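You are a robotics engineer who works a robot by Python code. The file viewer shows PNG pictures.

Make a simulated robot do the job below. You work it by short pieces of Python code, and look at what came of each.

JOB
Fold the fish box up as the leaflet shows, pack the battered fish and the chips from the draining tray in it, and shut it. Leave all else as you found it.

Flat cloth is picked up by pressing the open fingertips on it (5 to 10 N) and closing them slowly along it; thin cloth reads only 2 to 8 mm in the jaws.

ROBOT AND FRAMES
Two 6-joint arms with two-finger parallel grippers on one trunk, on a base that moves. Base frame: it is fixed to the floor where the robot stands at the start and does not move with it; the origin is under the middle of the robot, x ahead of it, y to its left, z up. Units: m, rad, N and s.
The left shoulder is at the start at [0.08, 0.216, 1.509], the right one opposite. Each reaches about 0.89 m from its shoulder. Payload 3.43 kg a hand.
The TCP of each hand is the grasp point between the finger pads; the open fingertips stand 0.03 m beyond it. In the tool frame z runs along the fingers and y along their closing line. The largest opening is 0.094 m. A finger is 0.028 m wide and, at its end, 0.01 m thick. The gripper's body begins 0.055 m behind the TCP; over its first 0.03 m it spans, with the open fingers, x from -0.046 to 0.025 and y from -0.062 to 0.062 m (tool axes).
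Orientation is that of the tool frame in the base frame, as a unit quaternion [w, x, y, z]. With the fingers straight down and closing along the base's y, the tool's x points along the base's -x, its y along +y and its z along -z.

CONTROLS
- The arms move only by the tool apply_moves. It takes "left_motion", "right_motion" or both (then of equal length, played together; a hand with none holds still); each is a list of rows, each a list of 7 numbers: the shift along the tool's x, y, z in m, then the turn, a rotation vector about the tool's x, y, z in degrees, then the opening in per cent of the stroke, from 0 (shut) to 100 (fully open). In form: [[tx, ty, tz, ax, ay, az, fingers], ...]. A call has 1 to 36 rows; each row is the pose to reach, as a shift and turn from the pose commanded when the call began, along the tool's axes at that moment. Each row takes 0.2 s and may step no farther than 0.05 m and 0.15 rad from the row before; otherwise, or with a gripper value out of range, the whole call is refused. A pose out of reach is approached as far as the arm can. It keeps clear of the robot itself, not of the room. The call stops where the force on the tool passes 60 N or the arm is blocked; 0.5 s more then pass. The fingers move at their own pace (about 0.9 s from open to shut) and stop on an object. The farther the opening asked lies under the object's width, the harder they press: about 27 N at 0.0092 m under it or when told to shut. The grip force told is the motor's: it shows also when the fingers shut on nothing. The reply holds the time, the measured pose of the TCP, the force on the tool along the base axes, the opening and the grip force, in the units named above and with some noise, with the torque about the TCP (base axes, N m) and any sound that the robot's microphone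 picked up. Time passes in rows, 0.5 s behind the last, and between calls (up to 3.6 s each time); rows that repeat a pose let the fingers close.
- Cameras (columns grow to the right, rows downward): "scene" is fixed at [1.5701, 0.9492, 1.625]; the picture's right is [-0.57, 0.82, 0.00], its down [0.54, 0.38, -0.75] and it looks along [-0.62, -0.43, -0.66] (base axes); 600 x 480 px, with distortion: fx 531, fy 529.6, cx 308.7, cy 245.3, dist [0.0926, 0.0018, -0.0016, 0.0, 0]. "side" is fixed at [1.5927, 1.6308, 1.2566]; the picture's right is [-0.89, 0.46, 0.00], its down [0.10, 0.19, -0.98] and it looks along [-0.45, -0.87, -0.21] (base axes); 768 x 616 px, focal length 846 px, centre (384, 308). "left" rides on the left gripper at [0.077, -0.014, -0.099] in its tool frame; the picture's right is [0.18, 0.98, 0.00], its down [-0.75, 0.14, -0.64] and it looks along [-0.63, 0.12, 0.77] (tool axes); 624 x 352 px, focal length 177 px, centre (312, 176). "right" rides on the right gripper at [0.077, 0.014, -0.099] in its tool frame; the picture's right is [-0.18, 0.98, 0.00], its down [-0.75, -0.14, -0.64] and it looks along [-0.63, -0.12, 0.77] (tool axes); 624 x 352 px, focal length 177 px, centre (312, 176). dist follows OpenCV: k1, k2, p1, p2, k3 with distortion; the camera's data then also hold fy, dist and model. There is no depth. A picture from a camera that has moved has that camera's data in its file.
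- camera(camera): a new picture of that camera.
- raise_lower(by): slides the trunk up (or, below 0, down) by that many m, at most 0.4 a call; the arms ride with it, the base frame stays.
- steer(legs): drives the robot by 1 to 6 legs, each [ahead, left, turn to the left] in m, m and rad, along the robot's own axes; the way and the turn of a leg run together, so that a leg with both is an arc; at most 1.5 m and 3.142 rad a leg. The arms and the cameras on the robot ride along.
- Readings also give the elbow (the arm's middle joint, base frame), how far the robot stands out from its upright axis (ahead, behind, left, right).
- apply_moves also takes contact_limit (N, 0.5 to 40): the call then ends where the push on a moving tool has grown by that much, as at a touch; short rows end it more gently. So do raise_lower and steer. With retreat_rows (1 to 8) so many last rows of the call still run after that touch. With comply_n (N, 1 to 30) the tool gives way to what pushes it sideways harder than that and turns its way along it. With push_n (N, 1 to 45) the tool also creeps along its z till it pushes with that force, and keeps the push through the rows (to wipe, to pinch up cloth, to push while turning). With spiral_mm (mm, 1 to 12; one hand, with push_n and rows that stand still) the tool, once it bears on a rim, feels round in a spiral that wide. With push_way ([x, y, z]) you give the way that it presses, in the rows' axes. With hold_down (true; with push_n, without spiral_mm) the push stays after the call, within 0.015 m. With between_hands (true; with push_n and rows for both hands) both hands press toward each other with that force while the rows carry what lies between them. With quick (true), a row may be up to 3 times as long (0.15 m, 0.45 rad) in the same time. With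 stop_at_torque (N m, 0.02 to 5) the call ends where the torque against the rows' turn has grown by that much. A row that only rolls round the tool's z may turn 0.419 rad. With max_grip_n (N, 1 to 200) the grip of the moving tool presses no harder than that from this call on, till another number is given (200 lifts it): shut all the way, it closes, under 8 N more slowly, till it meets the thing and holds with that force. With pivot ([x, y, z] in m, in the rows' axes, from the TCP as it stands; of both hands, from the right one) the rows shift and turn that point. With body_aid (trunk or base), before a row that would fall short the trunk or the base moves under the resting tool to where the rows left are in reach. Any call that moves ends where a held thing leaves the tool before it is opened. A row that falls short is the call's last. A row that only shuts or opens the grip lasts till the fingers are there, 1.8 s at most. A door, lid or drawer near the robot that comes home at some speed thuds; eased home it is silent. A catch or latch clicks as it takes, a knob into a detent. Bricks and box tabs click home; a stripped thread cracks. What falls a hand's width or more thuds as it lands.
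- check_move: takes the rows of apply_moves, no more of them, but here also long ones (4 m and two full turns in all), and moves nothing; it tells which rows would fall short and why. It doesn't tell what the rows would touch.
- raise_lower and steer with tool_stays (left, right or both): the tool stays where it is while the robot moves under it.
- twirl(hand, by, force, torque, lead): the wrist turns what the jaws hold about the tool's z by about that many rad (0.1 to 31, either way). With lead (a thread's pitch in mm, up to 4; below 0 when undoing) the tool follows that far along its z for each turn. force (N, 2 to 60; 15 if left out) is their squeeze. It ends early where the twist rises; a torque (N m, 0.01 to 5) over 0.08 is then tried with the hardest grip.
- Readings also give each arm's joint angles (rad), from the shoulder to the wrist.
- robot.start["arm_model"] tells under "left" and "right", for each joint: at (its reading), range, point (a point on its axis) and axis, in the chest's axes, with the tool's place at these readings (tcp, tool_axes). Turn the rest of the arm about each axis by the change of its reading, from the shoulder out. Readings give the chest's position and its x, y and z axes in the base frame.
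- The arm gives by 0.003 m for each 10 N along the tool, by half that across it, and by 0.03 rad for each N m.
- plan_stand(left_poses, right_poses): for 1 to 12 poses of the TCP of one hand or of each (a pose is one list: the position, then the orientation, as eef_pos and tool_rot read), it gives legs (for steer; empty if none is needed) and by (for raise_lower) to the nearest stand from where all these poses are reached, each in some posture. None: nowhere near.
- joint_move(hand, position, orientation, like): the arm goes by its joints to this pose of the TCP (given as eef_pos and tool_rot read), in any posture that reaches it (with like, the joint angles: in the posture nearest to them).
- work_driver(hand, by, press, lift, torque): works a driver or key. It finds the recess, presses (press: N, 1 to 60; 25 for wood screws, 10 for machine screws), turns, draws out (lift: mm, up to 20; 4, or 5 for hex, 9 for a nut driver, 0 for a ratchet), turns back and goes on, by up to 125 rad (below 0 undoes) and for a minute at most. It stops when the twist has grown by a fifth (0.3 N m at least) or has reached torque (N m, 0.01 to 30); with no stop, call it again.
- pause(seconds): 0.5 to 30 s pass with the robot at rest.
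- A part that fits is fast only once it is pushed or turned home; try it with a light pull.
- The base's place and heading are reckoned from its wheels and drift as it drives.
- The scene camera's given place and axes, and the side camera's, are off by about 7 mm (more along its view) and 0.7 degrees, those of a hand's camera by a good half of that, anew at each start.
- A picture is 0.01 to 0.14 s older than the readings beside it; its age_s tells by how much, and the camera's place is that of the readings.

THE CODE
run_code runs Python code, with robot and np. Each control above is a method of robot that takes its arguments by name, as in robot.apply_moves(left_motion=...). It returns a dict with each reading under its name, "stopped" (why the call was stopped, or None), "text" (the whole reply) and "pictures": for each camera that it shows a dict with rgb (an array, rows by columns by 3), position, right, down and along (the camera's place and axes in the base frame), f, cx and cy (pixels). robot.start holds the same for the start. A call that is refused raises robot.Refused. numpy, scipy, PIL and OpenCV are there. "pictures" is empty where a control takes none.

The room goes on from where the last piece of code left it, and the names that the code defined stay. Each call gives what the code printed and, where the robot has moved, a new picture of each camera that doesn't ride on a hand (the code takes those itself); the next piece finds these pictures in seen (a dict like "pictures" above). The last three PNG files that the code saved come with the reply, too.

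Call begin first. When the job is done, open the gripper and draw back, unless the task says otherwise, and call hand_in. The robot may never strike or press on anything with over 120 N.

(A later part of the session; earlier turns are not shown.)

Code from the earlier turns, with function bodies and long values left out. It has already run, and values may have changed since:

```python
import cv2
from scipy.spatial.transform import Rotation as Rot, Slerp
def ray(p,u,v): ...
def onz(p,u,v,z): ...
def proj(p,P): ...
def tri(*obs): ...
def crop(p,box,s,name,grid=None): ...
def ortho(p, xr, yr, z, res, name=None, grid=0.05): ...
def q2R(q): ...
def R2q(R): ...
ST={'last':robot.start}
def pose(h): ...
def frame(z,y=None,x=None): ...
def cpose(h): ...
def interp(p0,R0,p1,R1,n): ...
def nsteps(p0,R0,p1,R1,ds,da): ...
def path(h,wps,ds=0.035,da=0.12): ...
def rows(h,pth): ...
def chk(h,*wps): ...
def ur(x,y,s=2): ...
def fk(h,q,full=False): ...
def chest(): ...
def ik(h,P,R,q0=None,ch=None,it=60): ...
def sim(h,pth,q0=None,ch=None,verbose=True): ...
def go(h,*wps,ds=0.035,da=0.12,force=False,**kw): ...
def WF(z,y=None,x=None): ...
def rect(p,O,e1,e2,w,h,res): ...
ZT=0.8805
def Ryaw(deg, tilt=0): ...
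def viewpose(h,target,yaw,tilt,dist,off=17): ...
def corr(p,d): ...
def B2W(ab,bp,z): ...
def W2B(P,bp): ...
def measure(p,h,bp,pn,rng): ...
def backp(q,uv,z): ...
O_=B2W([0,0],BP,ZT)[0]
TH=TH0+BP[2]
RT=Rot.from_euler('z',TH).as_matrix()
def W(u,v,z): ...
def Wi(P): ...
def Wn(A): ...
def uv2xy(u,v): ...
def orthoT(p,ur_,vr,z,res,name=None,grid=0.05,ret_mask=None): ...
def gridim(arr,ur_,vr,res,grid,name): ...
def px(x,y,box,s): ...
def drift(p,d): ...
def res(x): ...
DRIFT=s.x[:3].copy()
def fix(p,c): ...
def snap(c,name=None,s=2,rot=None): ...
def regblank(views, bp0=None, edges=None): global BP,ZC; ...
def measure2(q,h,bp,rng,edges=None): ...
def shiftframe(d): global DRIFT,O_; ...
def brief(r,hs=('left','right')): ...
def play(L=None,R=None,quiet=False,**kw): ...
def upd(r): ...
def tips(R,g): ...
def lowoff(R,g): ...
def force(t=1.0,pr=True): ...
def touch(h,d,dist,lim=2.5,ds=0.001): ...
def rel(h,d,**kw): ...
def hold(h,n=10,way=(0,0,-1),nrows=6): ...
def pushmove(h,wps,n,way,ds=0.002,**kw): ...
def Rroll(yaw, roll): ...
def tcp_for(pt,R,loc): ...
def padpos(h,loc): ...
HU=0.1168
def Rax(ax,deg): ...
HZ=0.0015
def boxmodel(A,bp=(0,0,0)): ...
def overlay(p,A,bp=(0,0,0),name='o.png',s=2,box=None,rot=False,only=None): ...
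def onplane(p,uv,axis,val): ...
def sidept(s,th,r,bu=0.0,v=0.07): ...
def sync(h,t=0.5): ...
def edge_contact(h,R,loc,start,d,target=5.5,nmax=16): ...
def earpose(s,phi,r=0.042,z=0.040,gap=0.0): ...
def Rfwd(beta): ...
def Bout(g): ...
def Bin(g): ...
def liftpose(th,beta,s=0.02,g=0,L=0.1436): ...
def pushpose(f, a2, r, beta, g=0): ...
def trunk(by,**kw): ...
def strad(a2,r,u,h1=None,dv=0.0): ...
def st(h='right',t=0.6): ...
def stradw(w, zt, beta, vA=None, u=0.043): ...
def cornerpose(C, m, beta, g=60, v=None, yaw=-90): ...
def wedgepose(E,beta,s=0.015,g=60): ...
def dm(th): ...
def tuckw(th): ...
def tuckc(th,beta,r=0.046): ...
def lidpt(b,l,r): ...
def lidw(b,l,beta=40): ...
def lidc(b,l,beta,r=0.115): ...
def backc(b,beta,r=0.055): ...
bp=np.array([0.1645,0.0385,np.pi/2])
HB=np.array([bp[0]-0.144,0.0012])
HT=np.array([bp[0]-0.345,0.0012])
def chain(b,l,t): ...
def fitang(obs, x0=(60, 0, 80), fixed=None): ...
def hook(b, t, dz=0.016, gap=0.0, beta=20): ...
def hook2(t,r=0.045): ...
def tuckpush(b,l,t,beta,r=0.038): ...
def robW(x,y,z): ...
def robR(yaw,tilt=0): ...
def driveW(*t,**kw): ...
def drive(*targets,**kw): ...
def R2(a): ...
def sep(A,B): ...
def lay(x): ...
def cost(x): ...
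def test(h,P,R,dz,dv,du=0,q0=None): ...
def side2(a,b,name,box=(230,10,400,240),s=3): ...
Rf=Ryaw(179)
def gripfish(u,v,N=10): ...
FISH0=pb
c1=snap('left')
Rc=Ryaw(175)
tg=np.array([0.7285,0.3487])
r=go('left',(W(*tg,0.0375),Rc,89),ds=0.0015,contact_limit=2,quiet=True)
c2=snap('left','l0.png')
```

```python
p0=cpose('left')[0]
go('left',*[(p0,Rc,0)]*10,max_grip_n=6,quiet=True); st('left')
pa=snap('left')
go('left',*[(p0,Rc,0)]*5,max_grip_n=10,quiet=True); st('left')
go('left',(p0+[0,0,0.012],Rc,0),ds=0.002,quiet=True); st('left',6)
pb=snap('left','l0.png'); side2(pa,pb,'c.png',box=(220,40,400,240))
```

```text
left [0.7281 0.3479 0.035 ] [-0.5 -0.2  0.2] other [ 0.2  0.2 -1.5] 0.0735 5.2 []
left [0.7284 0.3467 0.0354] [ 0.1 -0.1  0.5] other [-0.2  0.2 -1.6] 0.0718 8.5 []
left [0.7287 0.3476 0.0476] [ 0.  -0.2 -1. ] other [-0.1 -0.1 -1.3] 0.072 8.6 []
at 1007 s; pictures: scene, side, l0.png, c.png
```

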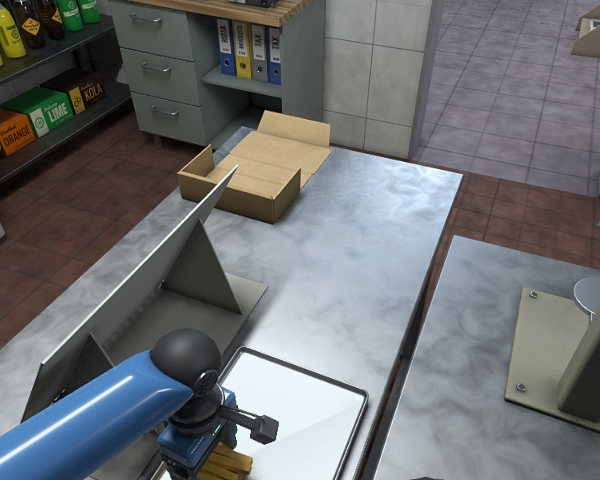

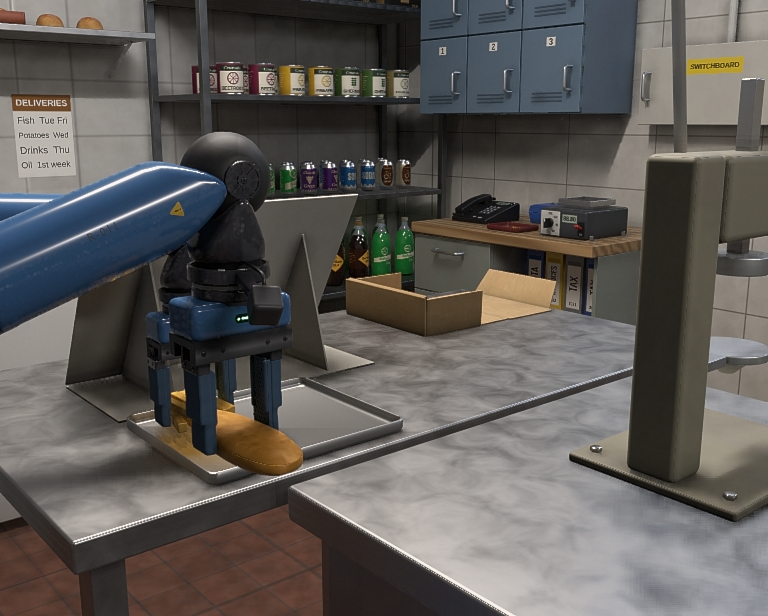

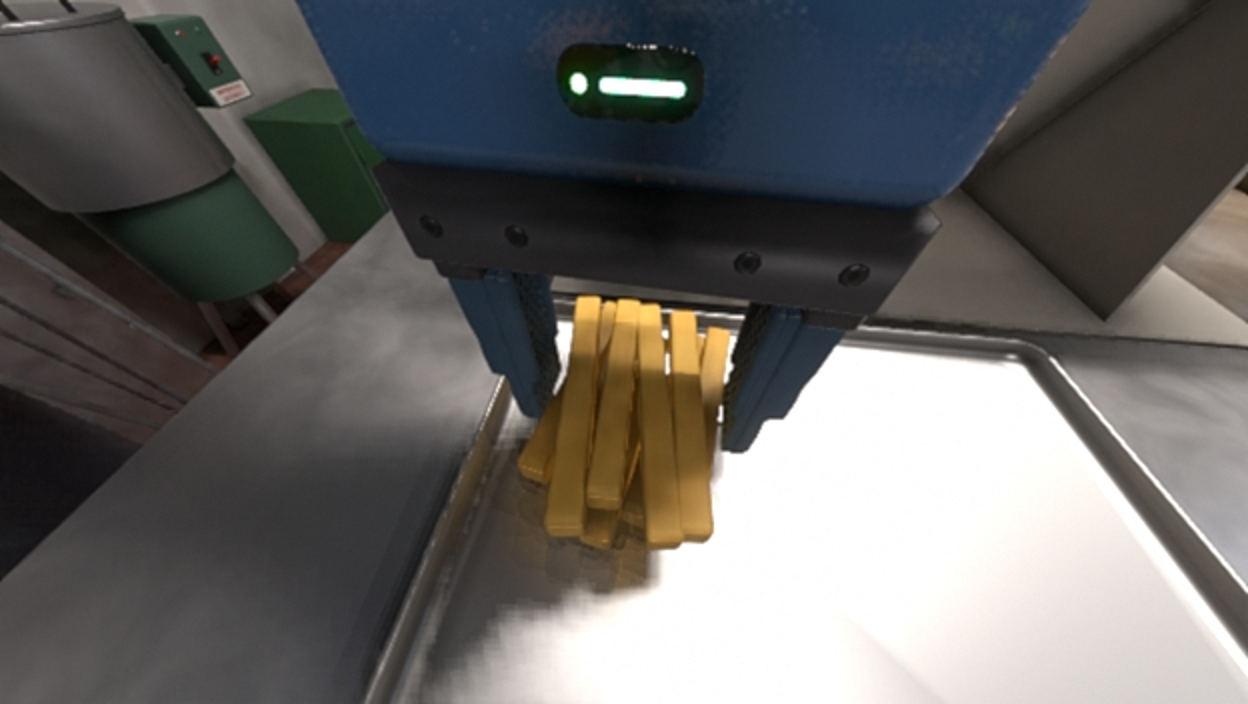

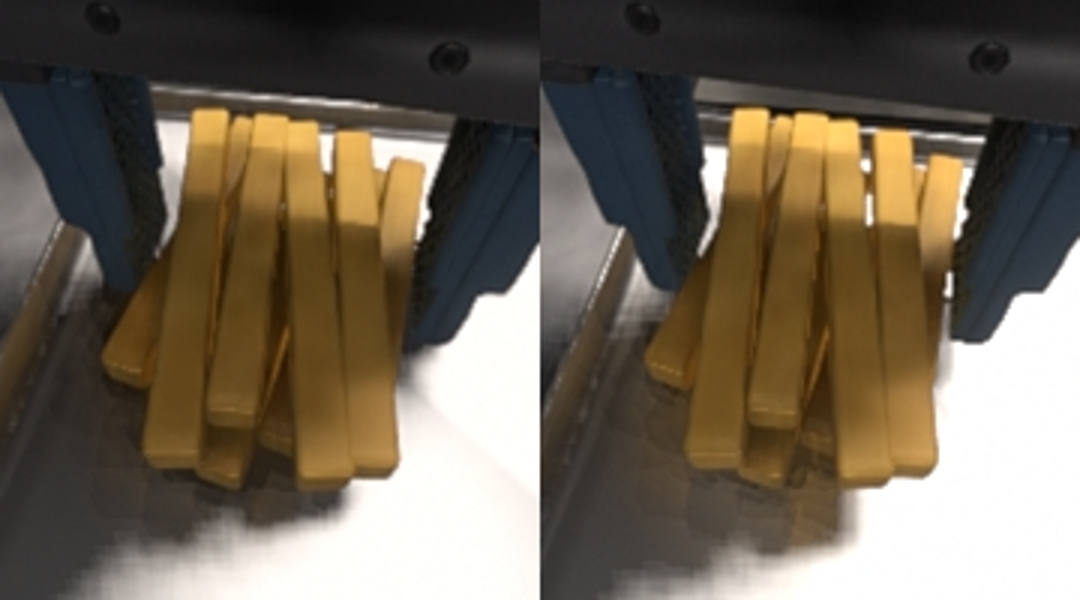

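```python
go('left',(p0+[0,0,0.03],Rc,0),ds=0.005,quiet=True)
go('left',(W(0.70,0.40,0.066),Rc,0),(W(0.70,0.37,0.066),Rc,0),(W(0.70,0.40,0.066),Rc,0),ds=0.02,quiet=True)
st('left',15)
pc=snap('left','l0.png'); side2(pb,pc,'c.png',box=(220,40,400,240)); CH0=pc
```

```text
left [0.699  0.3989 0.0645] [ 0.1 -0.  -0.8] other [-0.   0.  -1.3] 0.0719 8.1 []
at 1025 s; pictures: scene, side, l0.png, c.png
```

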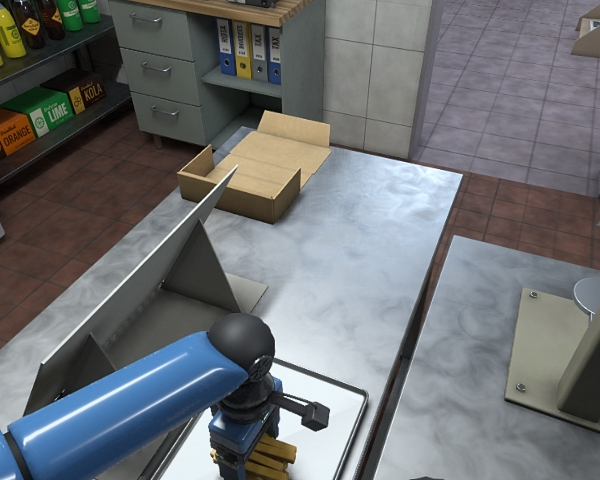

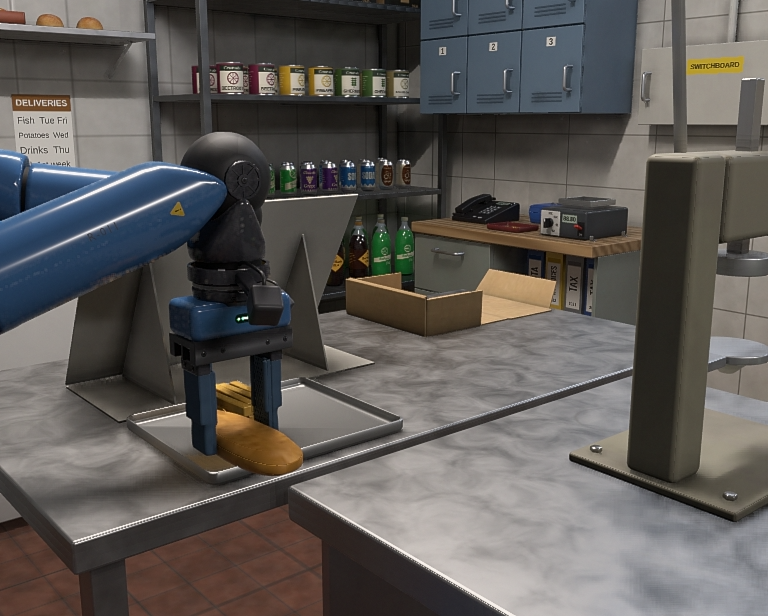

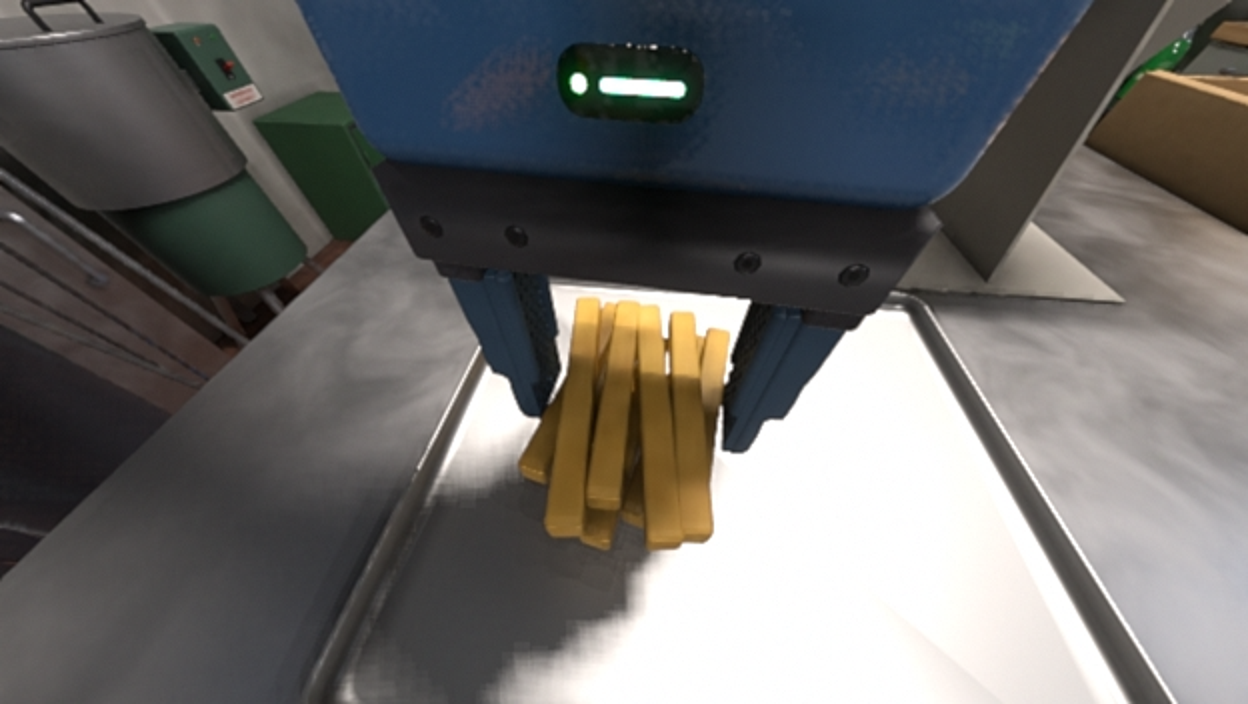

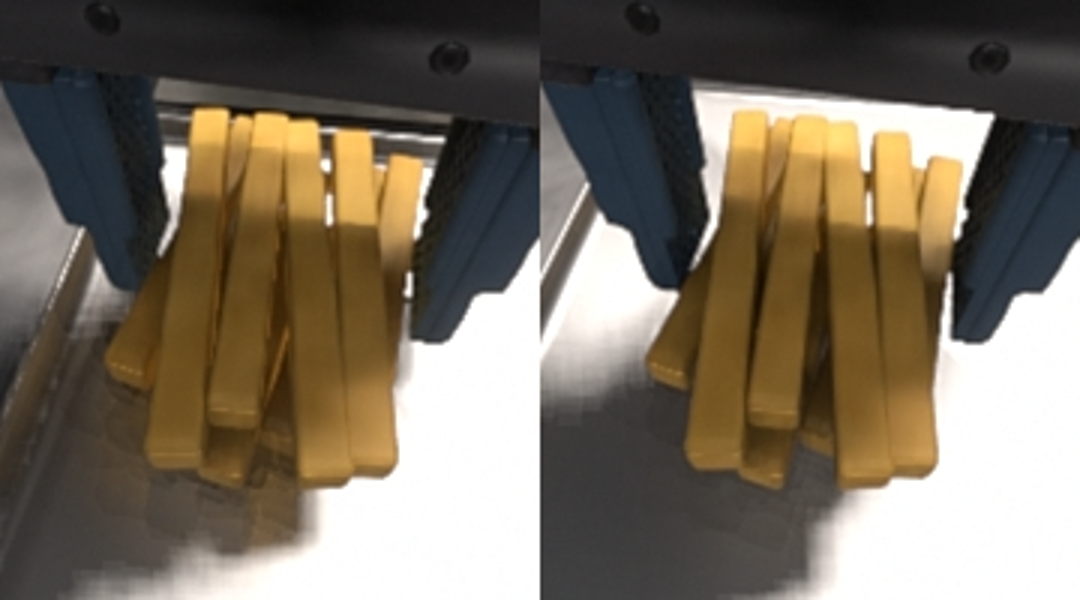

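```python
def yel(p,box):
    a=p['rgb'].astype(float)[box[1]:box[3],box[0]:box[2]]
    s=(a[...,0]-a[...,2])/(a[...,0]+10)
    return np.clip((s-0.25)/0.25,0,1).astype(np.float32)
def reg(a,b,box):
    A=yel(a,box);B=yel(b,box); M=np.eye(2,3,dtype=np.float32)
    cc,M=cv2.findTransformECC(A,B,M,cv2.MOTION_AFFINE,(3,100,1e-6),None,3)
    h,w=A.shape; pts=np.array([[w/2,h*0.15,1],[w/2,h/2,1],[w/2,h*0.85,1]]); return (pts@M.T-pts[:,:2]).round(2).tolist(),round(cc,3)
bx=(245,65,375,215)
st('left',20); pd=snap('left')
print(reg(pb,pc,bx)); print(reg(pc,pd,bx))
print(reg(FISH0,snap('right'),(235,5,360,215)))
```

```text
left [0.6998 0.3999 0.0648] [ 0.  -0.  -0.8] other [-0.  -0.  -1.4] 0.0719 7.9 []
([[-1.2, 0.67], [-0.41, -0.8], [0.38, -2.27]], 0.953)
([[-0.17, 0.07], [-0.06, 0.1], [0.04, 0.13]], 1.0)
([[0.39, -1.93], [-0.6, -1.65], [-1.59, -1.37]], 0.952)
at 1045 s; pictures: scene, side
```

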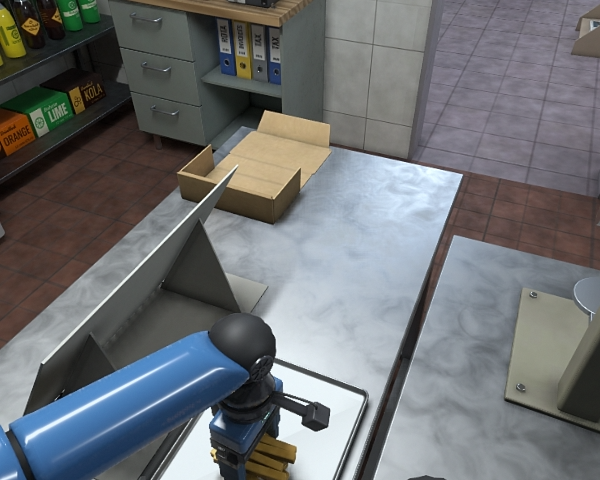

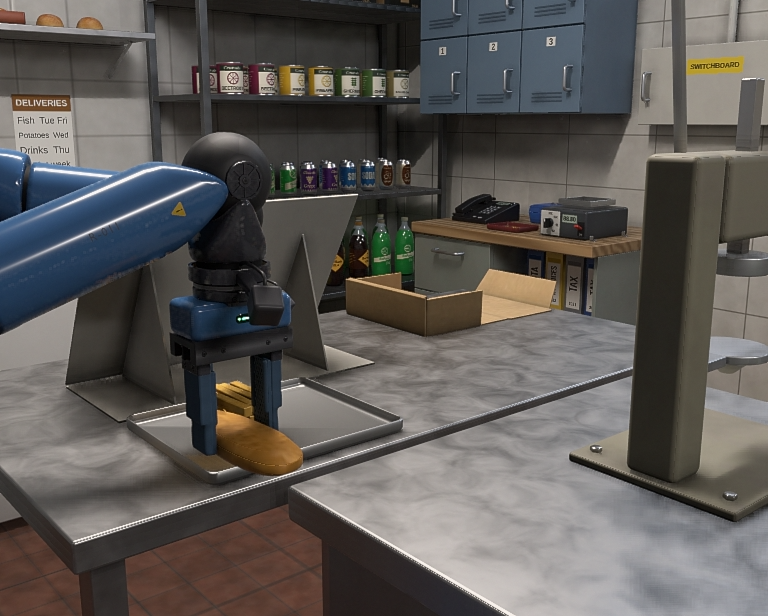

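```python
go('left',(W(0.72,0.40,0.115),Rc,0),(W(0.87,0.35,0.115),Rc,0),ds=0.015,quiet=True)
trunk(0.012)
go('left',(robW(0.37,0.20,ZT+0.125),Rc,0),ds=0.015,quiet=True)
go('right',(robW(0.37,-0.22,ZT+0.125),Rf,0),ds=0.015,quiet=True)
st('left'); st('right'); print(ST['last']['stands out'])
side2(CH0,snap('left'),'c.png',box=(220,40,400,240)); side2(FISH0,snap('right'),'d.png')
```

```text
t=1050.5
 left: p=[0.8701 0.3487 0.124 ] z=[ 0.001 -0.004 -1.   ] y=[ 0.996 -0.088  0.001] F=[-0.25  0.35 -2.1 ] w=0.0719 gf=7.8
 right: p=[0.831  0.6255 0.1364] z=[ 0.001 -0.004 -1.   ] y=[ 1.    -0.021  0.001] F=[ 0.41  0.03 -1.5 ] w=0.051 gf=8.0
[1.2835 0.3674 0.6227]
left [0.909  0.1745 0.1239] [-0.4 -0.  -0.9] other [-0.3 -0.1 -1. ] 0.0719 8.2 []
right [0.9174 0.5932 0.1258] [ 0.2 -0.  -1.6] other [ 0.1 -0.3 -0.7] 0.051 7.8 []
[0.422, 0.371, 0.351, 0.376]
at 1057 s; pictures: scene, side, c.png, d.png
```

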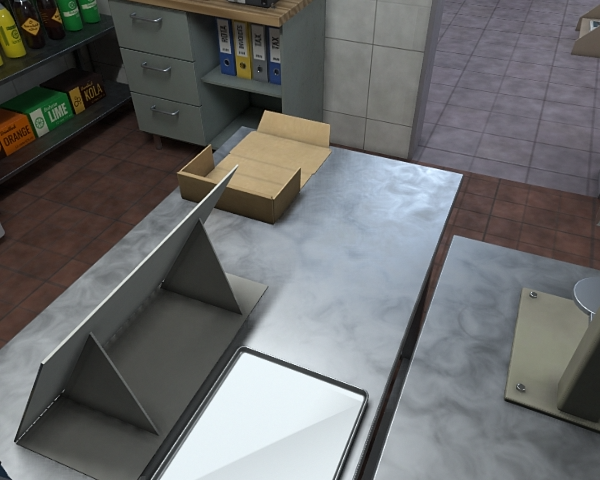

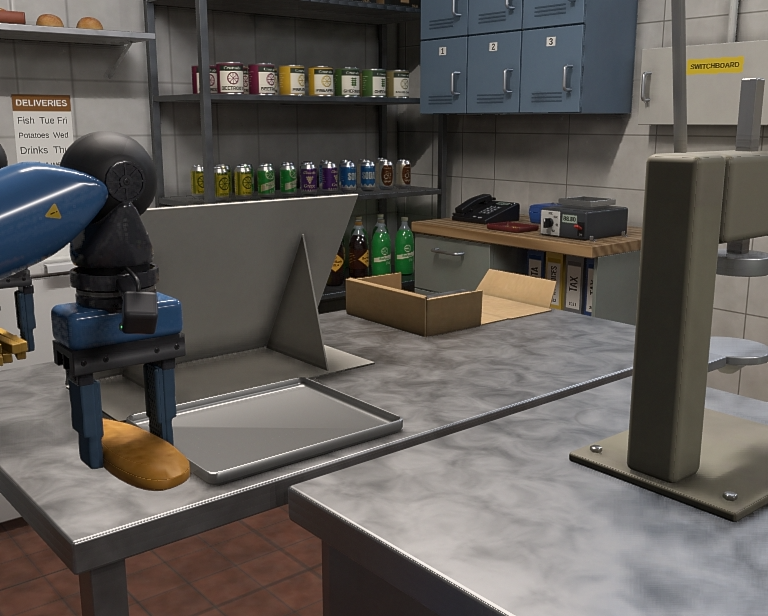

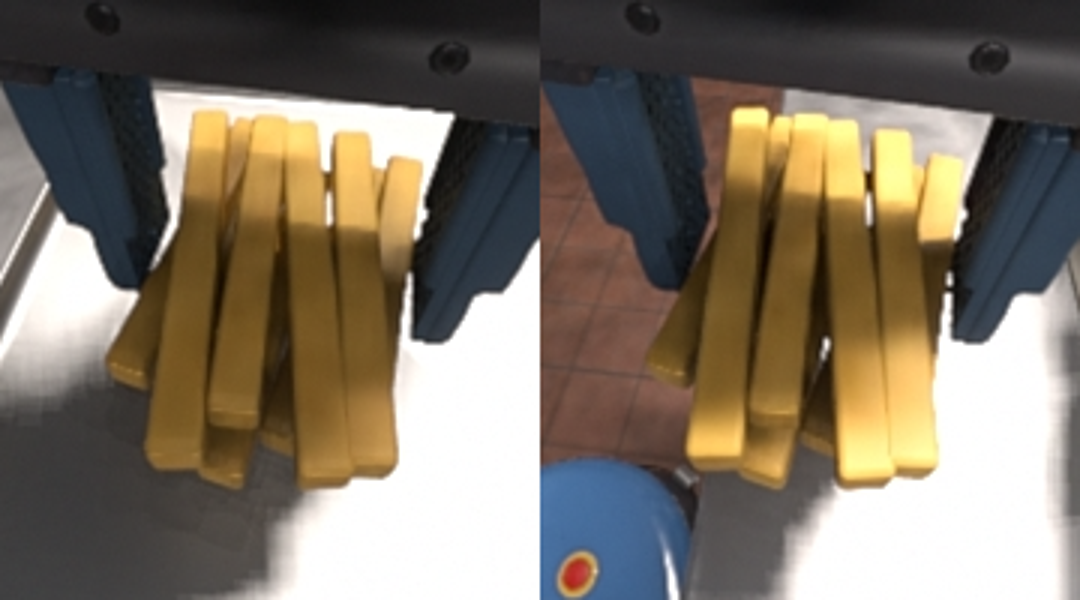

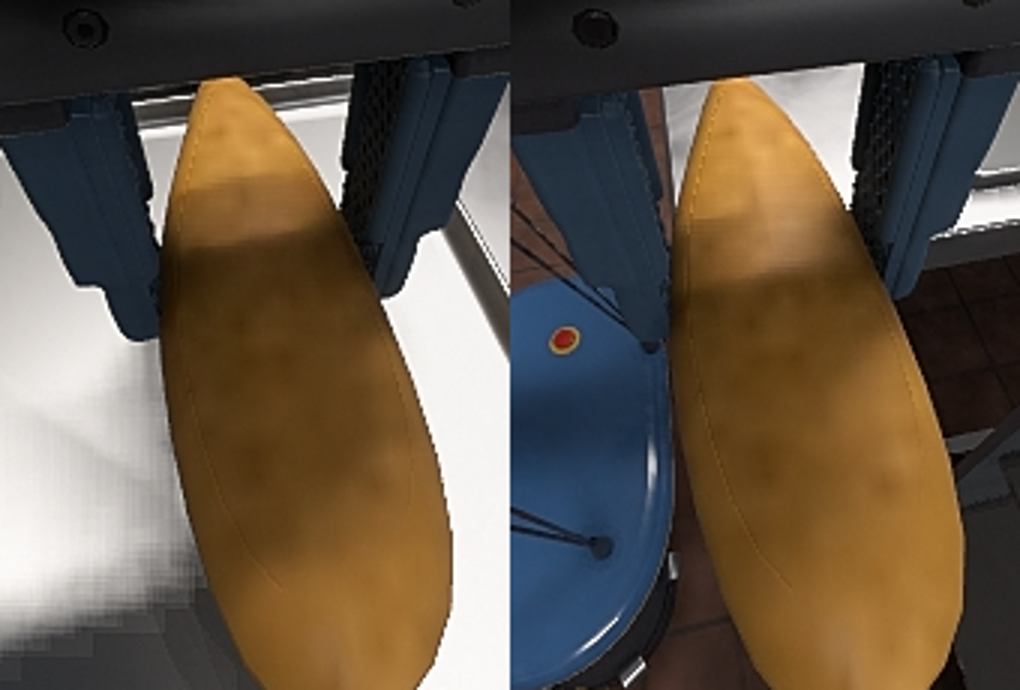

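```python
def chk():
    a=snap('left'); b=snap('right'); side2(CH0,a,'c.png',box=(220,40,400,240),s=2); side2(FISH0,b,'d.png',s=2); return a,b
driveW((1.34,0.33,179),(1.34,-0.35,179),(1.33,-0.57,179))
st('left'); st('right'); a,b=chk(); snap('left','l0.png')
```

```text
t=1064.8
 left: p=[ 0.9486 -0.7682  0.1242] z=[-0.001  0.002 -1.   ] y=[ 0.996 -0.093 -0.001] F=[-0.25  0.35 -1.6 ] w=0.0716 gf=8.2
 right: p=[ 0.9601 -0.3479  0.1266] z=[ 0.     0.003 -1.   ] y=[ 1.    -0.031  0.   ] F=[ 0.26  0.36 -1.6 ] w=0.051 gf=8.2
base [ 1.3244 -0.5757] 178.5 [0.422, 0.385, 0.376, 0.323]
left [ 0.9488 -0.7678  0.1243] [-0.2  0.1 -1.2] other [ 0.  -0.1 -1.5] 0.0716 8.2 []
right [ 0.9601 -0.3481  0.1267] [-0.3  0.1 -1.4] other [-0.   0.3 -1.2] 0.051 7.8 []
at 1066 s; pictures: scene, side, c.png, d.png, l0.png
```

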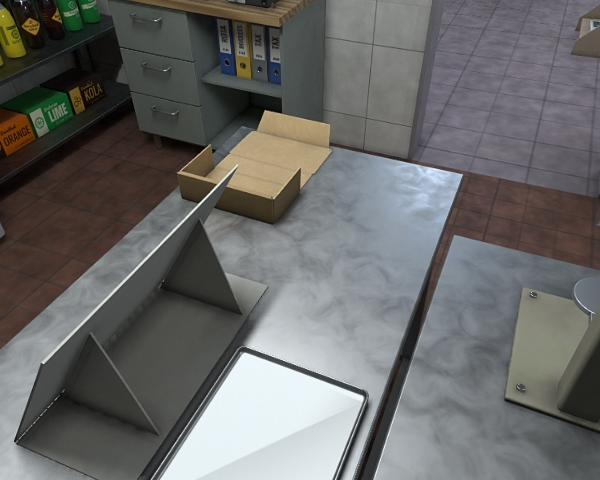

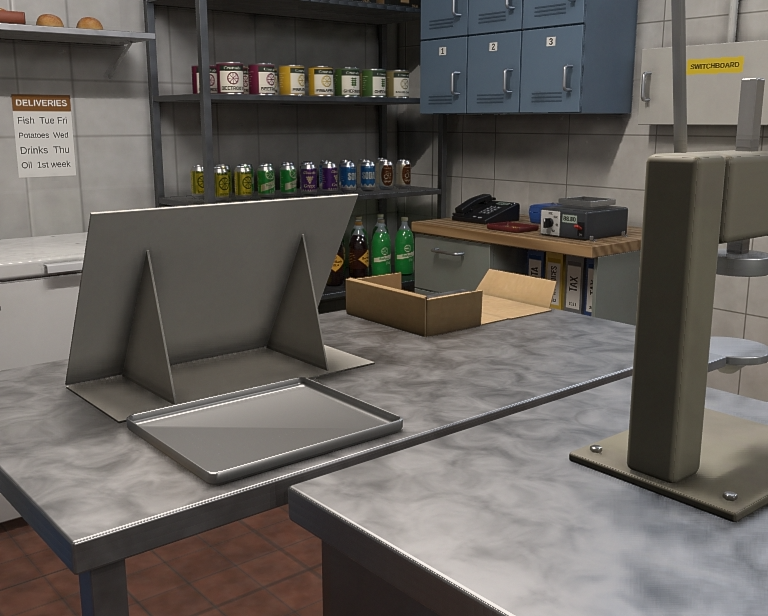

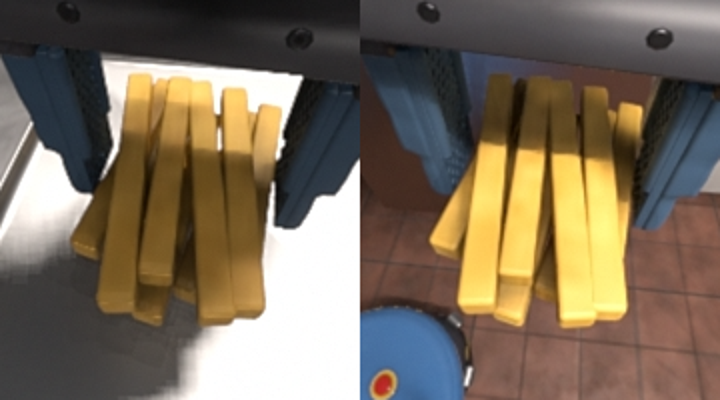

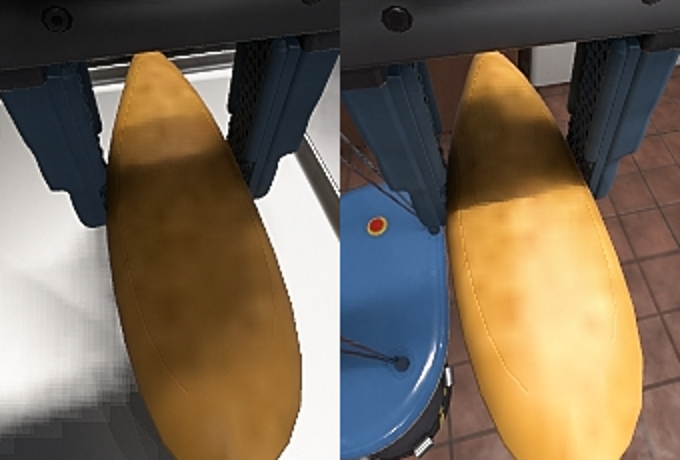

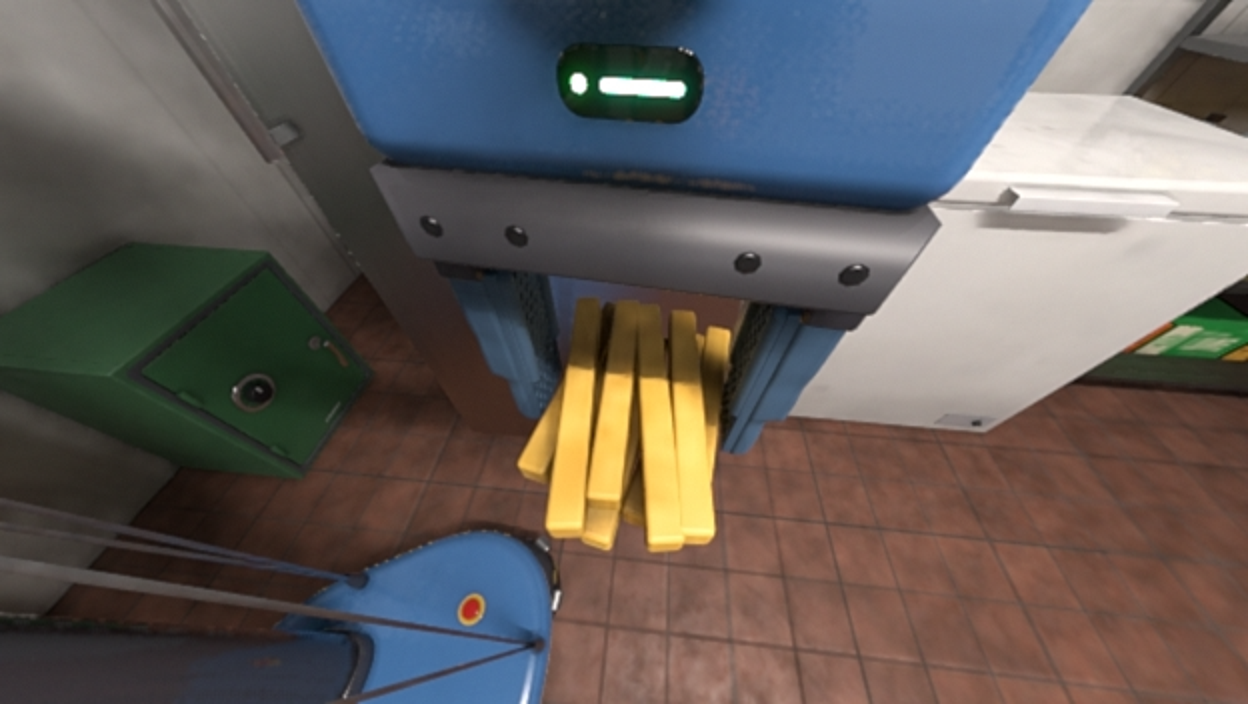

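```python
driveW((1.325,-0.58,90),(0.75,-0.62,90),(0.10,-0.62,90))
st('left'); st('right'); a,b=chk(); snap('right','r0.png')
```

```text
t=1079.0
 left: p=[-0.1143 -0.3318  0.1244] z=[-0.002  0.    -1.   ] y=[-0.005 -1.    -0.   ] F=[ 0.07  0.39 -1.  ] w=0.0716 gf=7.6
 right: p=[ 0.3055 -0.3066  0.126 ] z=[-0.004 -0.004 -1.   ] y=[ 0.063 -0.998  0.004] F=[ 0.02  0.1  -1.6 ] w=0.051 gf=8.3
base [ 0.1065 -0.6893] 93.3 [0.422, 0.387, 0.326, 0.36]
left [-0.1142 -0.3314  0.1245] [ 0.  -0.1 -1.2] other [ 0.5  0.1 -1.8] 0.0716 8.3 []
right [ 0.3052 -0.3061  0.1265] [-0.2 -0.  -1.4] other [ 0.2  0.4 -0.8] 0.051 7.9 []
at 1080 s; pictures: scene, side, c.png, d.png, r0.png
```

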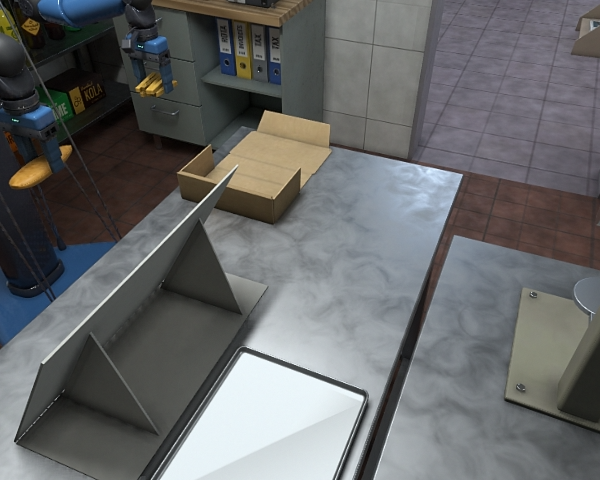

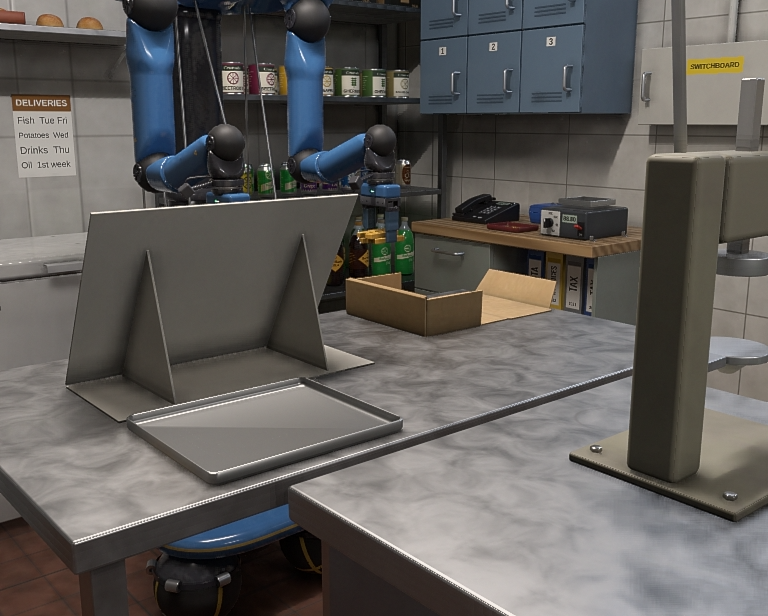

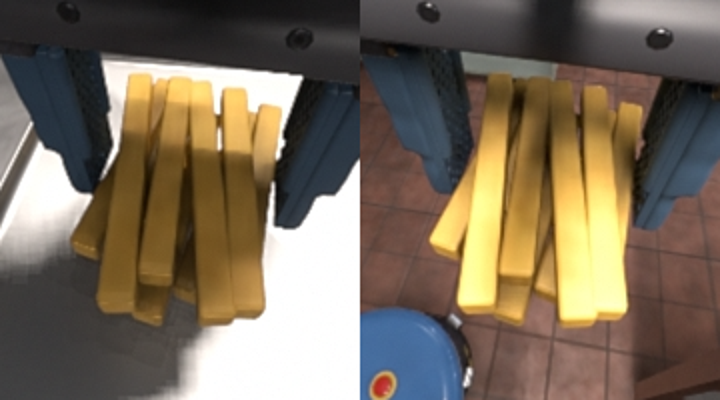

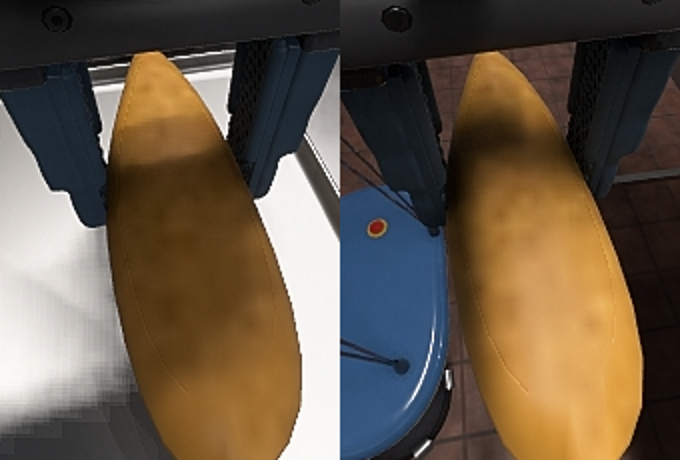

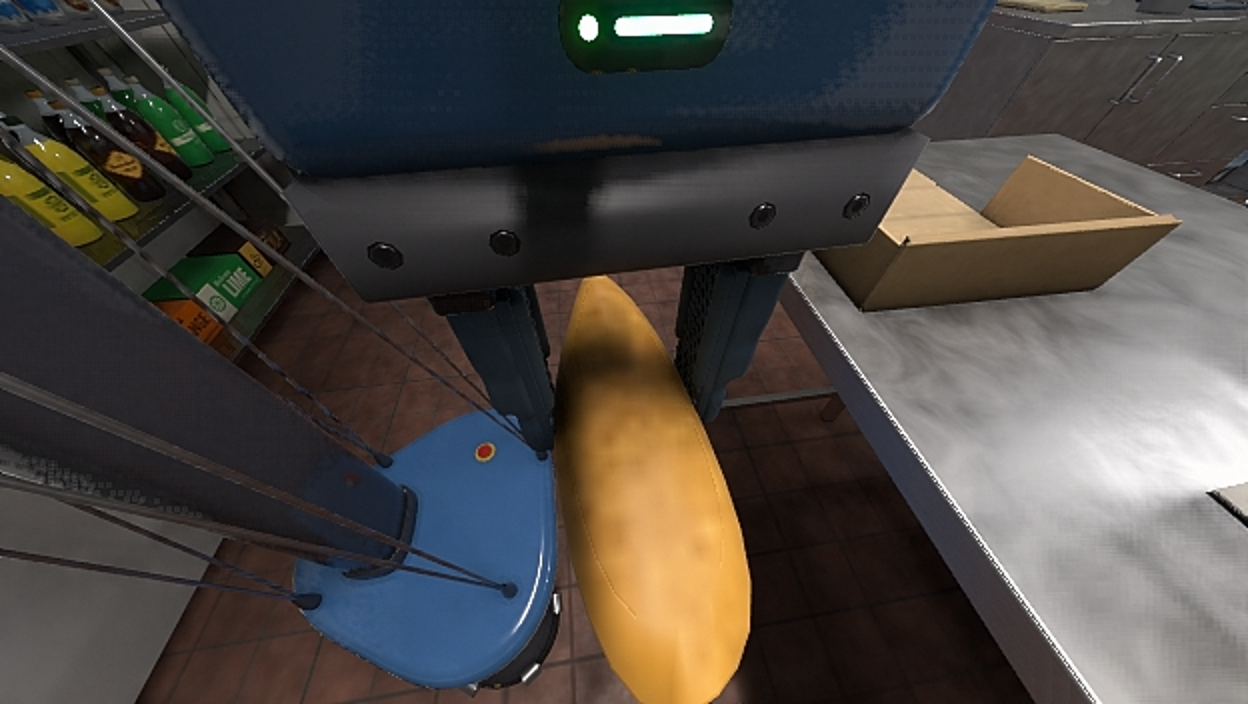

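```python
print(O_,TH,DRIFT,bp,HB,HT,HU,HZ)
p=snap('right')
for q in ((864,310),(1093,289)): print(onz(p,ur(*q),0.001) if False else '', end='')
```

```text
[0.7541 0.1955 0.8805] 0.1655874235111966 [ 0.0233  0.0096 -0.0462] [0.1645 0.0385 1.5708] [0.0205 0.0012] [-0.1805  0.0012] 0.1168 0.0015
(p, u, v, z)
at 1080 s; pictures: none, as the robot has not moved
```

```python
from scipy.optimize import least_squares
A={'sR':90,'sL':90,'eL':90,'eR':90,'f':90,'sp':90,'i':90,'b':0,'l':0,'t':55}
def reframe(du,dv,dth):
    # the new work frame: old-box coordinates X sit at Rz(dth)X+(du,dv) of the present work frame
    global O_,RT,TH,DRIFT
    Oo=O_.copy(); d=RT@np.array([du,dv,0]); Rz=Rot.from_euler('z',dth).as_matrix()
    # fixed cameras: P'=R0(P-Oo)+Oo+d0 ; new P''=Rz(P'-Oo)+Oo+d ; expressed about the new O_
    R0=Rot.from_euler('z',DRIFT[2]).as_matrix(); d0=np.array([DRIFT[0],DRIFT[1],0])
    On=Oo+d; Rn=Rz@R0; dn=Rz@(R0@(On-Oo)+d0)+Oo+d-On
    O_=On; TH=TH+dth; RT=Rz@RT; DRIFT=np.array([dn[0],dn[1],DRIFT[2]+dth])
def fitframe(obs):
    def res(x):
        Rz=Rot.from_euler('z',x[2]).as_matrix()
        return np.concatenate([proj(p,W(*(Rz@np.array(X)+[x[0],x[1],0])))[0]-np.array(q) for p,q,X in obs])
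    r=least_squares(res,[0,0,0]); print('fit',r.x[:2].round(4),np.degrees(r.x[2]).round(2),r.fun.round(1)); return r.x
x=fitframe([(p,ur(864,310),(0.1645,-0.079,0.001)),(p,ur(1093,289),(0.1645,0.156,0.001)),(p,ur(1180,221),(0.1645,0.156,0.069)),(p,ur(1032,156),(0.0235,0.156,0.069))])
reframe(*x)
b=ST['last']['robot x, y, heading']; print('base',Wi([b[0],b[1],0])[:2],np.degrees(b[2]-TH)%360)
overlay(p,A,bp,'o.png',s=4,box=(0,170,260,310),rot=True)
overlay(snap('scene'),A,bp,'o2.png',s=4,box=(160,90,360,240))
```

```text
fit [0.0133 0.0106] -0.72 [ 0.9 -0.1 -1.4  0.5 -0.4 -0.4  1.   1.7]
base [ 0.1018 -0.6986] 94.01976959809149
at 1080 s; pictures: o.png, o2.png
```

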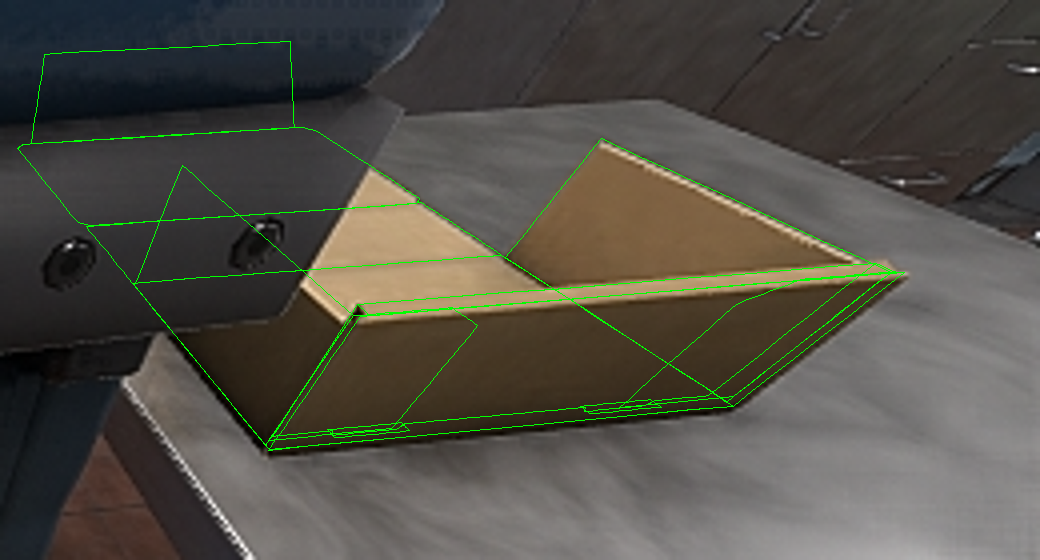

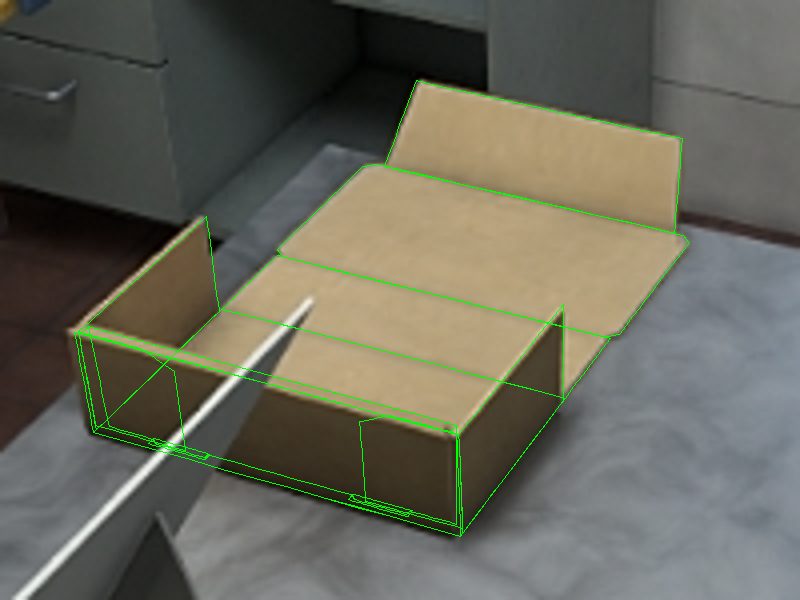

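```python
driveW((0.01,-0.56,90))
driveW((0.0,-0.472,90))
st('left'); st('right'); p=snap('right','r0.png'); overlay(p,A,bp,'o.png',s=2,rot=True)
```

```text
t=1083.6
 left: p=[-0.1925 -0.191   0.1244] z=[-0.006 -0.001 -1.   ] y=[-0.059 -0.998  0.002] F=[ 0.38 -0.16 -1.5 ] w=0.0716 gf=8.0
 right: p=[ 0.2274 -0.1869  0.1276] z=[-0.008 -0.001 -1.   ] y=[ 0.009 -1.     0.001] F=[ 0.04 -0.41 -0.8 ] w=0.051 gf=8.3
base [ 0.0112 -0.5566] 90.3 [0.422, 0.386, 0.366, 0.339]
t=1086.5
 left: p=[-0.2025 -0.1051  0.1253] z=[-0.008 -0.001 -1.   ] y=[-0.065 -0.998  0.002] F=[-0.5   0.68 -0.6 ] w=0.0716 gf=7.7
 right: p=[ 0.2166 -0.1024  0.1259] z=[-0.01  -0.003 -1.   ] y=[ 0.005 -1.     0.003] F=[-0.62 -0.11 -1.5 ] w=0.051 gf=8.7
base [ 0.0026 -0.4751] 90.4 [0.422, 0.404, 0.361, 0.327]
left [-0.202  -0.1052  0.1249] [ 0.   0.1 -0.8] other [ 0.1  0.2 -1.5] 0.0716 8.5 []
right [ 0.2166 -0.1023  0.1259] [ 0.3 -0.  -1.7] other [ 0.2 -0.2 -1. ] 0.051 8.4 []
at 1088 s; pictures: scene, side, r0.png, o.png
```

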